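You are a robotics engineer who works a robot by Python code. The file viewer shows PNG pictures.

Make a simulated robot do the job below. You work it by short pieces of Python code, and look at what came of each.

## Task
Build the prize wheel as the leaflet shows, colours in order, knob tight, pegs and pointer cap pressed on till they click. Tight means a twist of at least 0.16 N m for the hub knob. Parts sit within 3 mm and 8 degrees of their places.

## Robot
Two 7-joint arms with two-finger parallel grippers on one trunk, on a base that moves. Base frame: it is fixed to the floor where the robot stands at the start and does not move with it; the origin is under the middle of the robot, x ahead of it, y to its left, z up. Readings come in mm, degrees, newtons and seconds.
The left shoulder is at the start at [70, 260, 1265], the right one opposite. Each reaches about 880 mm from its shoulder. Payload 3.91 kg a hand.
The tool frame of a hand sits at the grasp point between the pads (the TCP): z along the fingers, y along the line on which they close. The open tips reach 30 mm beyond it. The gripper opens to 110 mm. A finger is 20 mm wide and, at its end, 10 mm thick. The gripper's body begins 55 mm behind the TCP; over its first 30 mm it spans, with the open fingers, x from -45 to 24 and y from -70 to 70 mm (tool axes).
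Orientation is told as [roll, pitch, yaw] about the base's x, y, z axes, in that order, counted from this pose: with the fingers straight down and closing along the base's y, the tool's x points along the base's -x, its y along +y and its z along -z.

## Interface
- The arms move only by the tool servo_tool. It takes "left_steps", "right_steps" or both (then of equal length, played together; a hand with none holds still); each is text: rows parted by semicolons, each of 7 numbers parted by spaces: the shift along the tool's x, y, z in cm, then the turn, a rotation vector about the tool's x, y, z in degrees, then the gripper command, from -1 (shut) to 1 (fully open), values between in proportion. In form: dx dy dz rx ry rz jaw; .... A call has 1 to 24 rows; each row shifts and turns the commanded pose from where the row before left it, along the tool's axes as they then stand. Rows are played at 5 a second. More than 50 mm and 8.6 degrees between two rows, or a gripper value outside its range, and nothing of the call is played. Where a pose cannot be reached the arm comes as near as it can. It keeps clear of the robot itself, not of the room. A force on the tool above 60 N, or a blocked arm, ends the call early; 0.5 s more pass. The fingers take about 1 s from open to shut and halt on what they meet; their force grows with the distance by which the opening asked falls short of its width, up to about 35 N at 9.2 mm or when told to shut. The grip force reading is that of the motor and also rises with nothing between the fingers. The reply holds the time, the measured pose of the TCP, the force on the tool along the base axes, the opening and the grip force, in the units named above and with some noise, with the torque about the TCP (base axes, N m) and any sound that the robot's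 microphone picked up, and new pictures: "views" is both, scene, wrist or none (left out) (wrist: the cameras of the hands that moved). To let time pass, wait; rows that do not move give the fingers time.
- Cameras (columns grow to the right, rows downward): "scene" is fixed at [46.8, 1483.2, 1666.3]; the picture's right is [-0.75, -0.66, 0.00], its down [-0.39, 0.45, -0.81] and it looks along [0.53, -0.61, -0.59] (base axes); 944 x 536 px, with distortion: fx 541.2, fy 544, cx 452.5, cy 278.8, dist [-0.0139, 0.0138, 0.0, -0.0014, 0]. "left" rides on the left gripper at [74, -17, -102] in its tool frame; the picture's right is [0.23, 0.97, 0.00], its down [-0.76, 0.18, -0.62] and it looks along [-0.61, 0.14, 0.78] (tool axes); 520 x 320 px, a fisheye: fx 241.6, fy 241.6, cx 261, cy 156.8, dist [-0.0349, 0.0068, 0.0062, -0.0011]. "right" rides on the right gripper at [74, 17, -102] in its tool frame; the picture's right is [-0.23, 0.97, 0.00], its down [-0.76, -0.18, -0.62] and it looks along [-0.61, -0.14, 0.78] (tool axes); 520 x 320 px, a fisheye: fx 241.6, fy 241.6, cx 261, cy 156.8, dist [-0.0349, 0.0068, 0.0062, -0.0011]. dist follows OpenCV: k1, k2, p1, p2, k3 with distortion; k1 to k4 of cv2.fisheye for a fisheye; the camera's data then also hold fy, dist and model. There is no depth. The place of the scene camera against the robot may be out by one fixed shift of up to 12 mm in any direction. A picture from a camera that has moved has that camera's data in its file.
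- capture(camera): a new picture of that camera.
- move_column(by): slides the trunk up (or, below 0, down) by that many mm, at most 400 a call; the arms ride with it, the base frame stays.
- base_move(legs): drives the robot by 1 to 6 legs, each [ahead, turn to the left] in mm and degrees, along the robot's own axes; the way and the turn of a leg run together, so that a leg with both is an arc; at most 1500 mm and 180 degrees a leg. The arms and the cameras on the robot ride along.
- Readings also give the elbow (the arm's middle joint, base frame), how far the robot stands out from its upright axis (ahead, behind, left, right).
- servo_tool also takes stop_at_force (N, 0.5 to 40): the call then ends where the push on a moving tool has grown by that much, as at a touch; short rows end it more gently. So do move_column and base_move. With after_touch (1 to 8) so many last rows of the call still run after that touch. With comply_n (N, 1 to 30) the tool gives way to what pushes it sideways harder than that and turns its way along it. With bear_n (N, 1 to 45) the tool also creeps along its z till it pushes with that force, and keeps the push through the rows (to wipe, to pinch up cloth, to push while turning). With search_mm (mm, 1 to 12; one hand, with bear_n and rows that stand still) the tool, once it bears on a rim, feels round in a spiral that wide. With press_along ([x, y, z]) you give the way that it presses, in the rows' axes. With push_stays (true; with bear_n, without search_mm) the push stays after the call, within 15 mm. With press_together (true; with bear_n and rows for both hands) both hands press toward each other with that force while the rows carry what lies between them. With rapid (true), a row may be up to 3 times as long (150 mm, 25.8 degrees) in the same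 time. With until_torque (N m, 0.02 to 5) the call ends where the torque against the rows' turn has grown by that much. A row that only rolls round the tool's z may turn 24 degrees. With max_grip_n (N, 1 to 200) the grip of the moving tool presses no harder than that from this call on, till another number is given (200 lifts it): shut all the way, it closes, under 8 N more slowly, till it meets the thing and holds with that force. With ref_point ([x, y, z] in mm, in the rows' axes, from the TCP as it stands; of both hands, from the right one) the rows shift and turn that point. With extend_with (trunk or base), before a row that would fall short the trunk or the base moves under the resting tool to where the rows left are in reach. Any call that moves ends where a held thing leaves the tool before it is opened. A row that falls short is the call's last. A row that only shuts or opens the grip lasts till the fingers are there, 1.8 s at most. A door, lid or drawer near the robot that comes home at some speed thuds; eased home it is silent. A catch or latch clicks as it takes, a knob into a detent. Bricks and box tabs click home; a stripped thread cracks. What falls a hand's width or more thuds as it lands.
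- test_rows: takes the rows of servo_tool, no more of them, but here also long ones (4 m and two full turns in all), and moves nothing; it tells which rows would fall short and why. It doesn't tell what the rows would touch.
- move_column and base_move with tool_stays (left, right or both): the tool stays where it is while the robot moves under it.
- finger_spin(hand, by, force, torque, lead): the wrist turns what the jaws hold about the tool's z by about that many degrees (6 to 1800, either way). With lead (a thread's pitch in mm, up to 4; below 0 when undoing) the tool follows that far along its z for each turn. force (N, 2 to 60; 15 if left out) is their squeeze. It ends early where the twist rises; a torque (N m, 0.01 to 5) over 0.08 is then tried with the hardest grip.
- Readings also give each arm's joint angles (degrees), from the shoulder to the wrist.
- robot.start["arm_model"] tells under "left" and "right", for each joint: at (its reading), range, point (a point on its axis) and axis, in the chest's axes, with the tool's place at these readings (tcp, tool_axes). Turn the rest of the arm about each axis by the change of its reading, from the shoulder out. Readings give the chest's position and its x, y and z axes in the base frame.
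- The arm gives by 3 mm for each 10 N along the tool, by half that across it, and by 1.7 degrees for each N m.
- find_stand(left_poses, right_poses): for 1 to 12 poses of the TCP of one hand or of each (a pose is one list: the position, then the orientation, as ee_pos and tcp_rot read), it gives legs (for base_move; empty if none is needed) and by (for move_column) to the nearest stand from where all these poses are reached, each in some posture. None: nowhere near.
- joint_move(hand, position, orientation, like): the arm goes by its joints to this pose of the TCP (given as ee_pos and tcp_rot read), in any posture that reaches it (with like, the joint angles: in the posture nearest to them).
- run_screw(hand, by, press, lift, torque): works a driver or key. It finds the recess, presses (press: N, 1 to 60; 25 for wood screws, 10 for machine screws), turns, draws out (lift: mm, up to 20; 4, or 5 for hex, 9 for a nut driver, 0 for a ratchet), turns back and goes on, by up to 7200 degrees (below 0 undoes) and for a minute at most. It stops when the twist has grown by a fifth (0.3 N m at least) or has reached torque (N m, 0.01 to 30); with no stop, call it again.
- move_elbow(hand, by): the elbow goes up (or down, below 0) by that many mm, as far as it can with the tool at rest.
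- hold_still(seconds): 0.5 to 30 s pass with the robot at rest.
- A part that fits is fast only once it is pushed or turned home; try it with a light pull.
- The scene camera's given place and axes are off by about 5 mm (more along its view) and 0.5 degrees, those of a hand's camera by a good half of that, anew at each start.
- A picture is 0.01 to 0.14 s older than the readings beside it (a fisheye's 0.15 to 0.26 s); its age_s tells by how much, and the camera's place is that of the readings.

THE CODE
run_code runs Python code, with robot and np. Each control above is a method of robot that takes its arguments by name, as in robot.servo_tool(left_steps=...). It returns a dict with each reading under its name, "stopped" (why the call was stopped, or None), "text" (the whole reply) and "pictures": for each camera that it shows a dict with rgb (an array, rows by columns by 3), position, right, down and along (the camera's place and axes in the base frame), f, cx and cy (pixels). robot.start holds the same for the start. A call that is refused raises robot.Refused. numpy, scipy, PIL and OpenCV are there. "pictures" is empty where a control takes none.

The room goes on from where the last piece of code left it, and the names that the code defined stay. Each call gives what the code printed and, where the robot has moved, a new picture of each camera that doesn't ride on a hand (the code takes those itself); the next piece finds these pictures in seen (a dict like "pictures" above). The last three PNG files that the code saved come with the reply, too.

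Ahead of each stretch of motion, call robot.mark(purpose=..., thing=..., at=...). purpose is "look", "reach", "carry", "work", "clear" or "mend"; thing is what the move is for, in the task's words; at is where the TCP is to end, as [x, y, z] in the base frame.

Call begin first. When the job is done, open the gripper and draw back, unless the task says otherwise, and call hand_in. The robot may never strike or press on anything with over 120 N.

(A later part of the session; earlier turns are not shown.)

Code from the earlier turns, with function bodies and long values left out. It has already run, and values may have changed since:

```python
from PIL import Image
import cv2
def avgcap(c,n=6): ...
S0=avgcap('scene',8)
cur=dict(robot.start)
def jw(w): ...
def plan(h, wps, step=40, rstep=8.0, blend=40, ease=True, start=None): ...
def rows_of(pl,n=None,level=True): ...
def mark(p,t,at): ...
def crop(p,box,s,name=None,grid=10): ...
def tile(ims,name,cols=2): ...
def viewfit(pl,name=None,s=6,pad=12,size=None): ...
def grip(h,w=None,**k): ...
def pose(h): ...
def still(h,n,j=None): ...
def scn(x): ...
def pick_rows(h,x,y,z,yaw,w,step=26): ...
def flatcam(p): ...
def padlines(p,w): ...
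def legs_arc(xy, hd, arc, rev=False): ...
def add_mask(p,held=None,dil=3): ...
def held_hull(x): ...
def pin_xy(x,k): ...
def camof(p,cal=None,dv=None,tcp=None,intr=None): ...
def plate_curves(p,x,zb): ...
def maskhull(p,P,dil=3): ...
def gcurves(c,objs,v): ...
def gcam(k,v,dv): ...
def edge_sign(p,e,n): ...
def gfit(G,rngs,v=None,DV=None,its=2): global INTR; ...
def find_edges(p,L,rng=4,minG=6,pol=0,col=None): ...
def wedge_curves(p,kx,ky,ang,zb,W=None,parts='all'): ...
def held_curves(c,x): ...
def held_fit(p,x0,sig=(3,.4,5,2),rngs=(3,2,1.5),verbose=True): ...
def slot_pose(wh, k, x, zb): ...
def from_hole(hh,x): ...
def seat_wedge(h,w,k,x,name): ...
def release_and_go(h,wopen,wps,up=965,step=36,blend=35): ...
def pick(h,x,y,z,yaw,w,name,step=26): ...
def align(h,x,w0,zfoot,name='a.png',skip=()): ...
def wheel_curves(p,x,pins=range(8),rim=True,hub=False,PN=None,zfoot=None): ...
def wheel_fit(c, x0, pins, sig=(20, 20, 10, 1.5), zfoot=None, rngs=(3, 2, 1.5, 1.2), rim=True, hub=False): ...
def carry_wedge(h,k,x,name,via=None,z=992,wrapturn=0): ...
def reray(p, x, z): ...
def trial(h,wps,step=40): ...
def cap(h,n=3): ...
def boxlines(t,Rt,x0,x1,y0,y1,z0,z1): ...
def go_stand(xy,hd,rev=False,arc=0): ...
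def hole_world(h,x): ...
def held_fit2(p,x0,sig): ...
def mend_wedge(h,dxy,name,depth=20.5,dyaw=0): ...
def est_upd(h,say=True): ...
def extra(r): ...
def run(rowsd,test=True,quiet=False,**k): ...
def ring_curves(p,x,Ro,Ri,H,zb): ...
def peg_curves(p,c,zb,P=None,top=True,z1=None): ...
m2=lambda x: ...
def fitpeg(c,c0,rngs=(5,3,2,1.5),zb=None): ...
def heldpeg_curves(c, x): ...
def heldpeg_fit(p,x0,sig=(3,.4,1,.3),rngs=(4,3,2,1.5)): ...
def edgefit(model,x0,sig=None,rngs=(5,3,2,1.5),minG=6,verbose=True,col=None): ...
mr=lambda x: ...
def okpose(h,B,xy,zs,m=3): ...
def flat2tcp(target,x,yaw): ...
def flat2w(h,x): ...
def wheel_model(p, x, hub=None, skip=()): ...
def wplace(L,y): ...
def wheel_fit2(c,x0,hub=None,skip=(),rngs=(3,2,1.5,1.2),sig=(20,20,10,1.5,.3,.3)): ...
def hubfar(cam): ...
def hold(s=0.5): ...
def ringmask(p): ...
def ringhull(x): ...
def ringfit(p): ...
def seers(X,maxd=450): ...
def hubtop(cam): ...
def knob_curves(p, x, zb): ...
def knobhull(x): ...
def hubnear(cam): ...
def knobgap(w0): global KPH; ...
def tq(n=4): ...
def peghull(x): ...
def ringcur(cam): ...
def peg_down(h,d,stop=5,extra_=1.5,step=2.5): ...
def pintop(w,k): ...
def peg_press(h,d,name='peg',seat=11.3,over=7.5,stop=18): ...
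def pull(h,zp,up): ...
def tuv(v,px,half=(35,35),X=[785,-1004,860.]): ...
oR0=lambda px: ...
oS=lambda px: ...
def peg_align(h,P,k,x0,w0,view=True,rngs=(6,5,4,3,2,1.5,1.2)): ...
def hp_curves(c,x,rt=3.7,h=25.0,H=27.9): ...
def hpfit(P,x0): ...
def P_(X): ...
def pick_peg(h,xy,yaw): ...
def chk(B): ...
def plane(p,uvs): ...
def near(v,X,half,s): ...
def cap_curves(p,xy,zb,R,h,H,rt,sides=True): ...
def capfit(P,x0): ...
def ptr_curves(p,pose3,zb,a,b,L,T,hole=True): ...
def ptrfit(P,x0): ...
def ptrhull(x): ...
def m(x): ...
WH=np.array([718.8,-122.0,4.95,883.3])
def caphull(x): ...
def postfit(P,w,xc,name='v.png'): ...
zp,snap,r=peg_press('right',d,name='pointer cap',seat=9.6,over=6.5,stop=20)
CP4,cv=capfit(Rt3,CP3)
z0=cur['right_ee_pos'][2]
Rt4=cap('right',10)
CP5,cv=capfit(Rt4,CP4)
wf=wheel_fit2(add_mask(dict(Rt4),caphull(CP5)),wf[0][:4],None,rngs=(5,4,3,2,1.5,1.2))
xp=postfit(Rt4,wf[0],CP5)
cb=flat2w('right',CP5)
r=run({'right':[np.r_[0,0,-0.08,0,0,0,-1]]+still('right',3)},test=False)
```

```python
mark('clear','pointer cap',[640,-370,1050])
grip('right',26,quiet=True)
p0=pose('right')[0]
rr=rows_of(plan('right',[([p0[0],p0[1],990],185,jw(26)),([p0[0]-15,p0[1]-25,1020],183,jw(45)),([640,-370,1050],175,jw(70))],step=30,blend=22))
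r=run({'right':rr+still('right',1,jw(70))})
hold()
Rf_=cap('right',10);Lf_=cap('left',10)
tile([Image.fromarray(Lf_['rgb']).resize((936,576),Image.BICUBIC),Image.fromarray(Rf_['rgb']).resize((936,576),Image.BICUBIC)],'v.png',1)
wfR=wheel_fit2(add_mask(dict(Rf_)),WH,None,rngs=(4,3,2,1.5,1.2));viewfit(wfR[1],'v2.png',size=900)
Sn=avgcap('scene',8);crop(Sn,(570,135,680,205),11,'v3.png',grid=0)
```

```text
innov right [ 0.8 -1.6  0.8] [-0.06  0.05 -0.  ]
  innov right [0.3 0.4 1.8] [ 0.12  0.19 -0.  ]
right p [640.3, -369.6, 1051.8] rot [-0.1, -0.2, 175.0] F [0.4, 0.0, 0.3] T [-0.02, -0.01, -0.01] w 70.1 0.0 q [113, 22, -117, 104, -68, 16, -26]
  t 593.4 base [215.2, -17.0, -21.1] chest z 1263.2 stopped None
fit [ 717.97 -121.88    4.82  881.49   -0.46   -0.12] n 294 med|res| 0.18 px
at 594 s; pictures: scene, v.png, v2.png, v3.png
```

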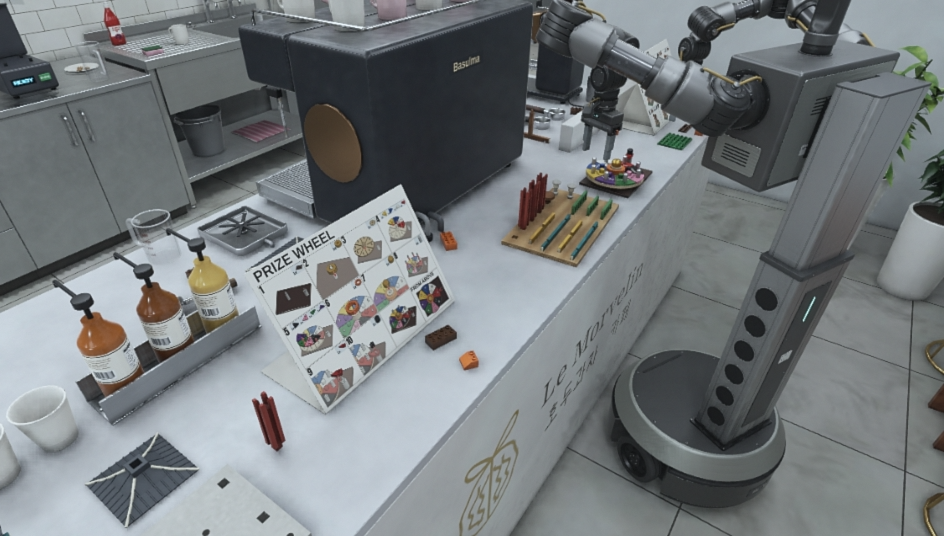

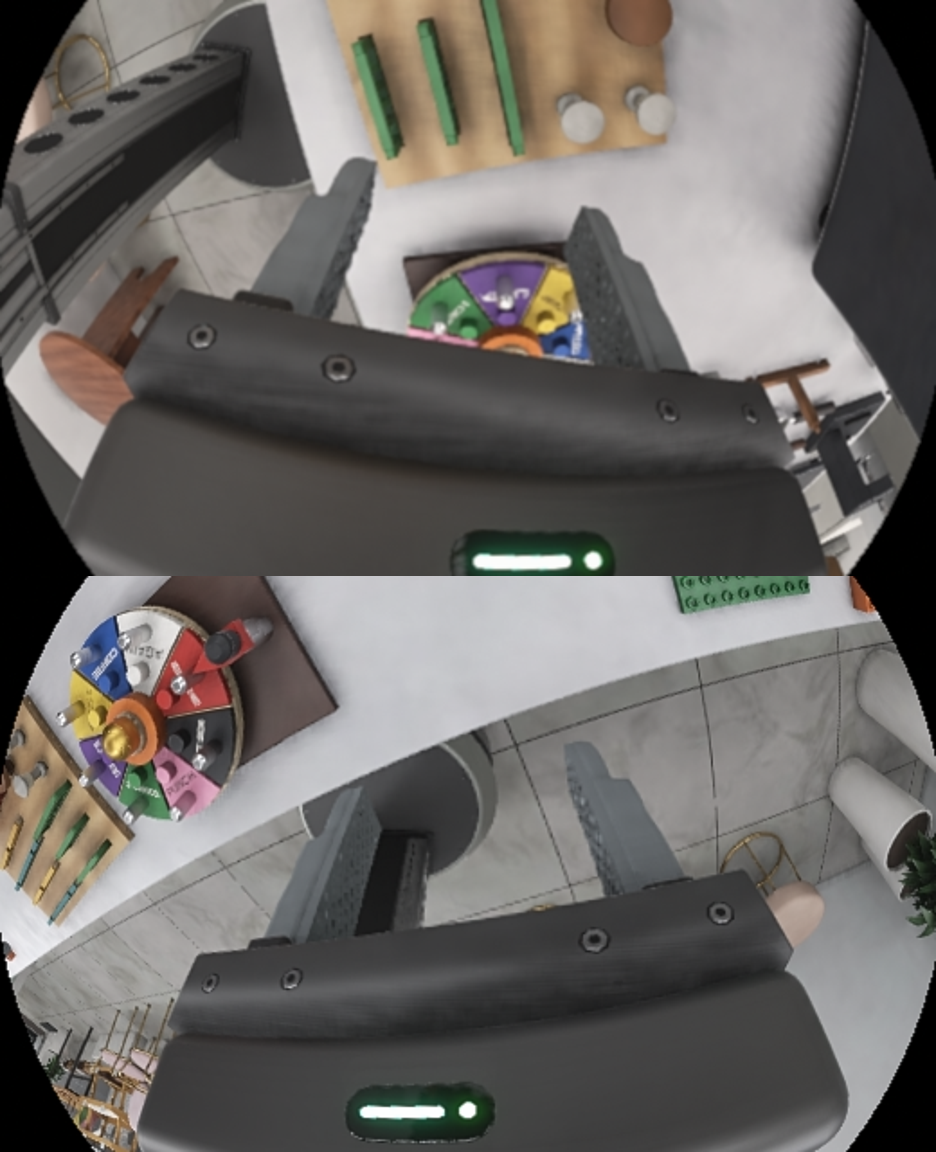

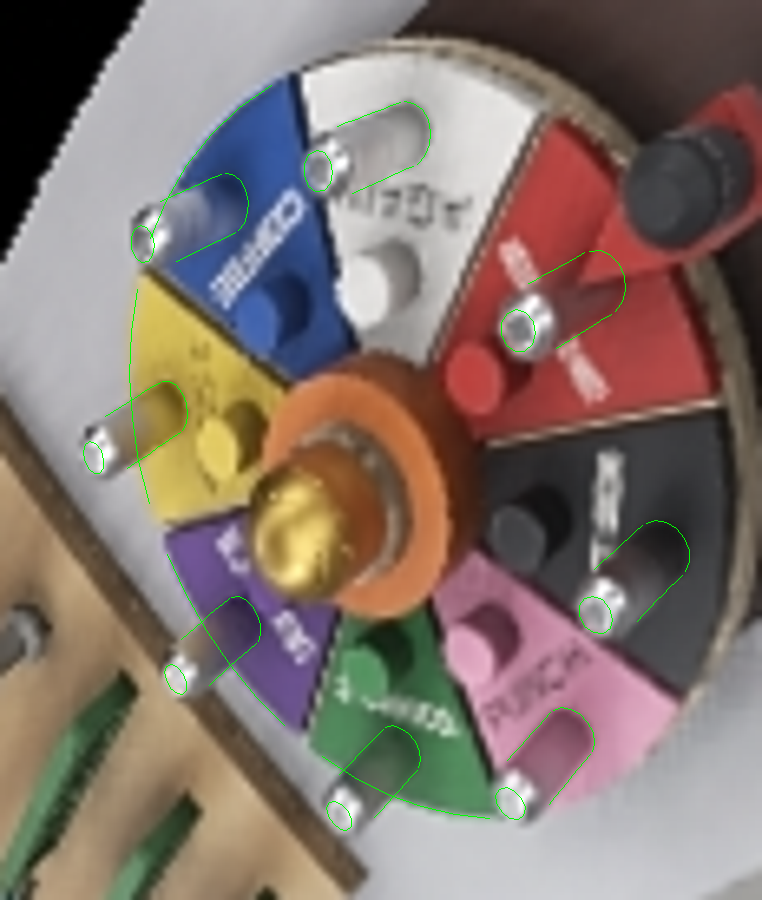

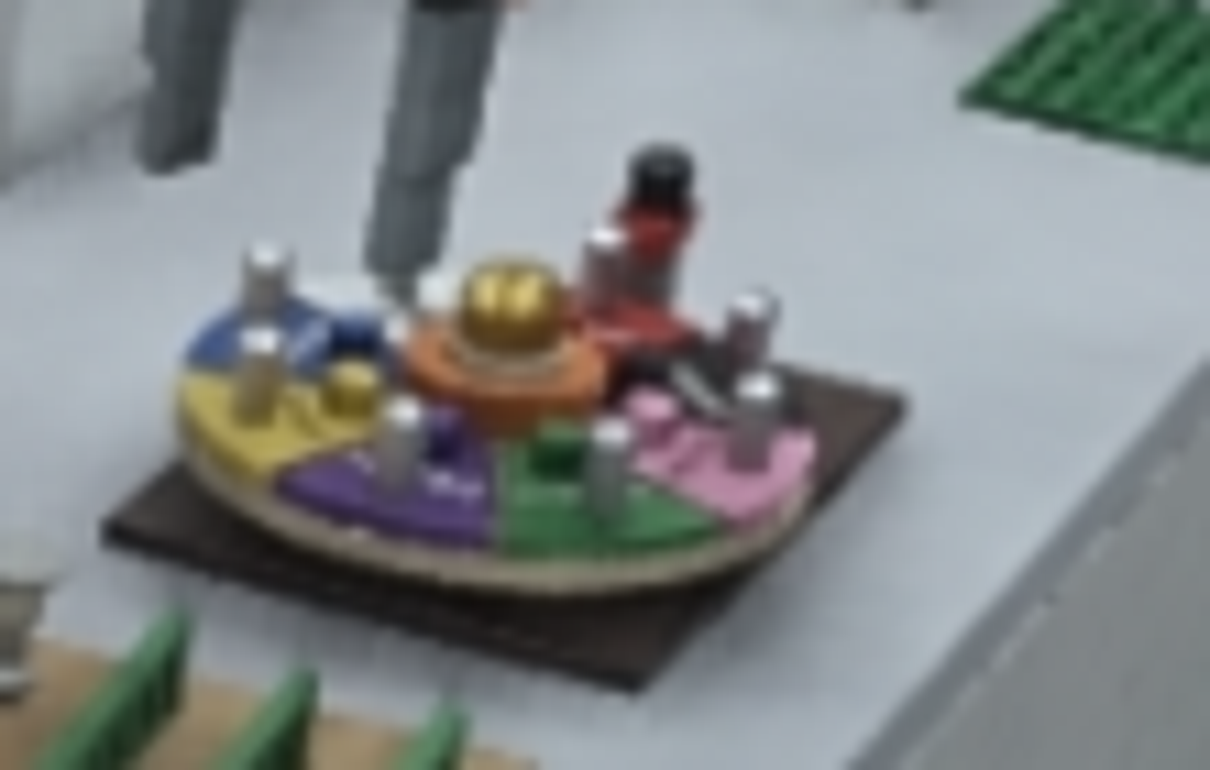

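```python
A=S0['rgb'].astype(float);B_=Sn['rgb'].astype(float)
df=np.abs(cv2.GaussianBlur(A,(0,0),1)-cv2.GaussianBlur(B_*A.mean()/B_.mean(),(0,0),1)).max(2)
V=B_.copy();V[df>28]=V[df>28]*0.4+np.array([255,0,255])*0.6
tile([Image.fromarray(S0['rgb']).crop((0,0,760,536)).resize((1140,804)),Image.fromarray(V.astype(np.uint8)).crop((0,0,760,536)).resize((1140,804))],'v.png',1)
print(cur['left_grip_width'],cur['right_grip_width'],cur['left_ee_pos'],cur['right_ee_pos'])
```

```text
69.3 70.1 [690.9, 99.4, 1059.1] [640.3, -369.6, 1051.8]
at 594 s; pictures: v.png
```

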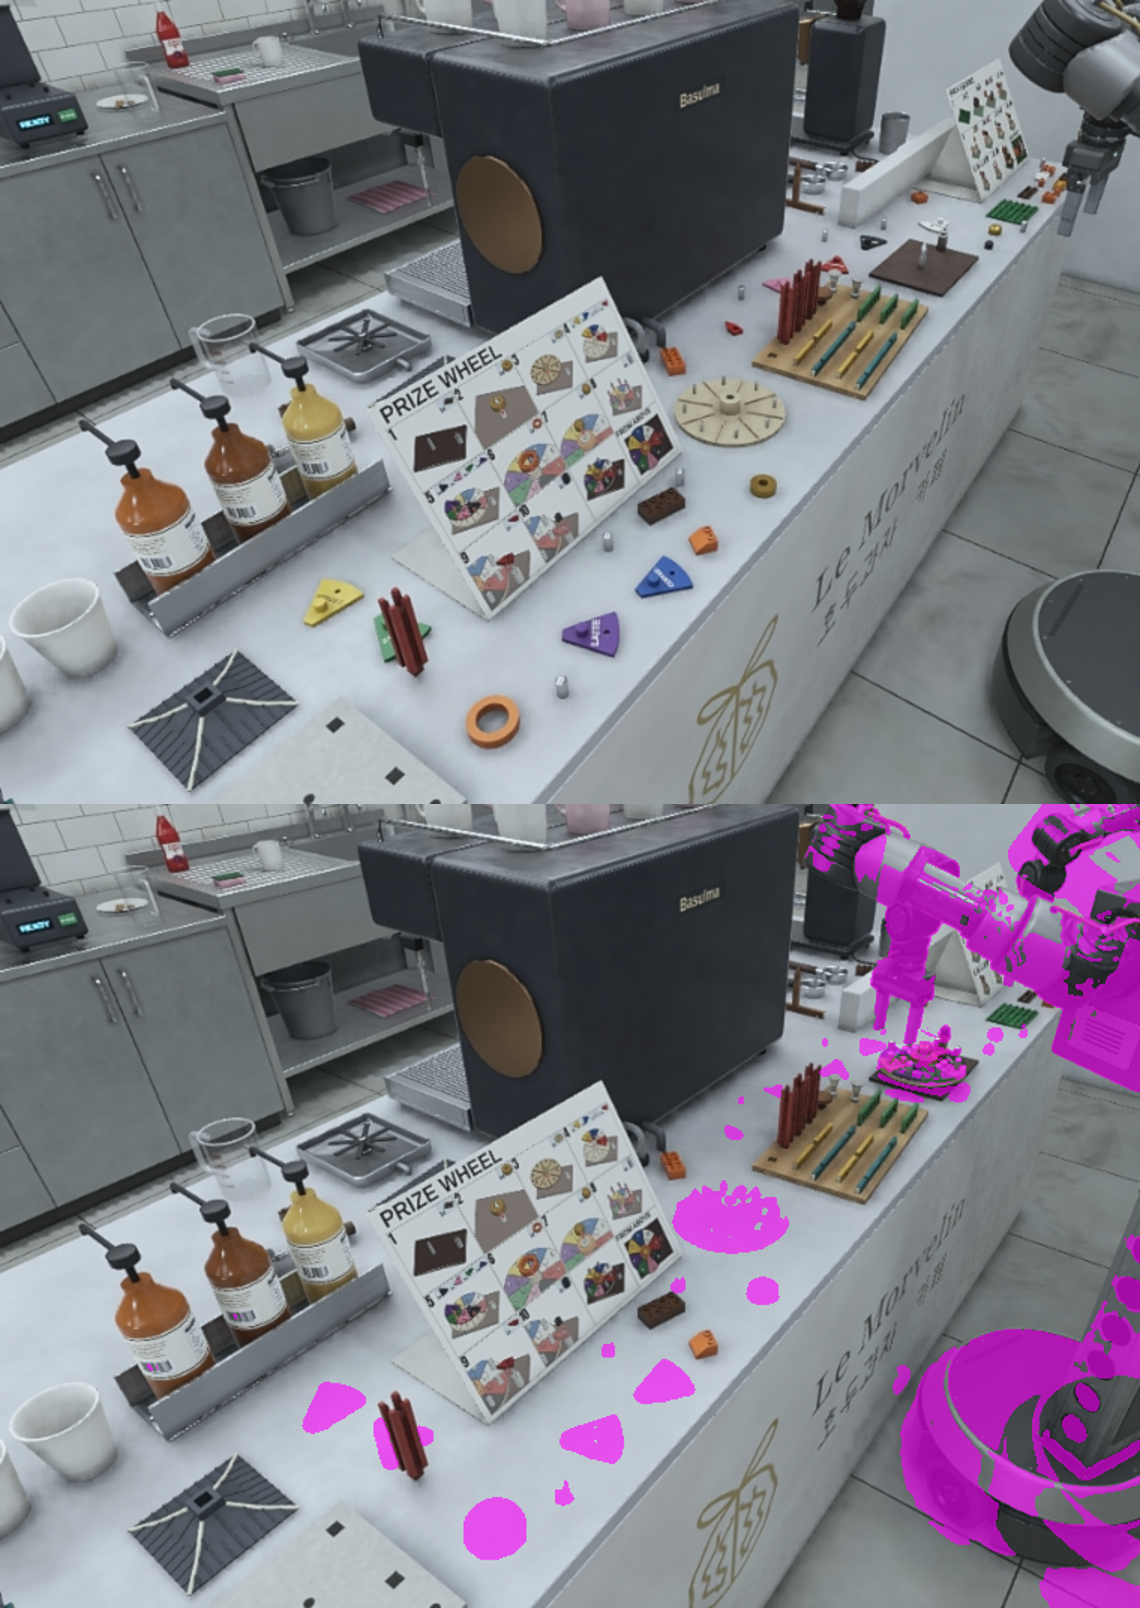

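Request:
hand_in()

```text
Handed in.
```

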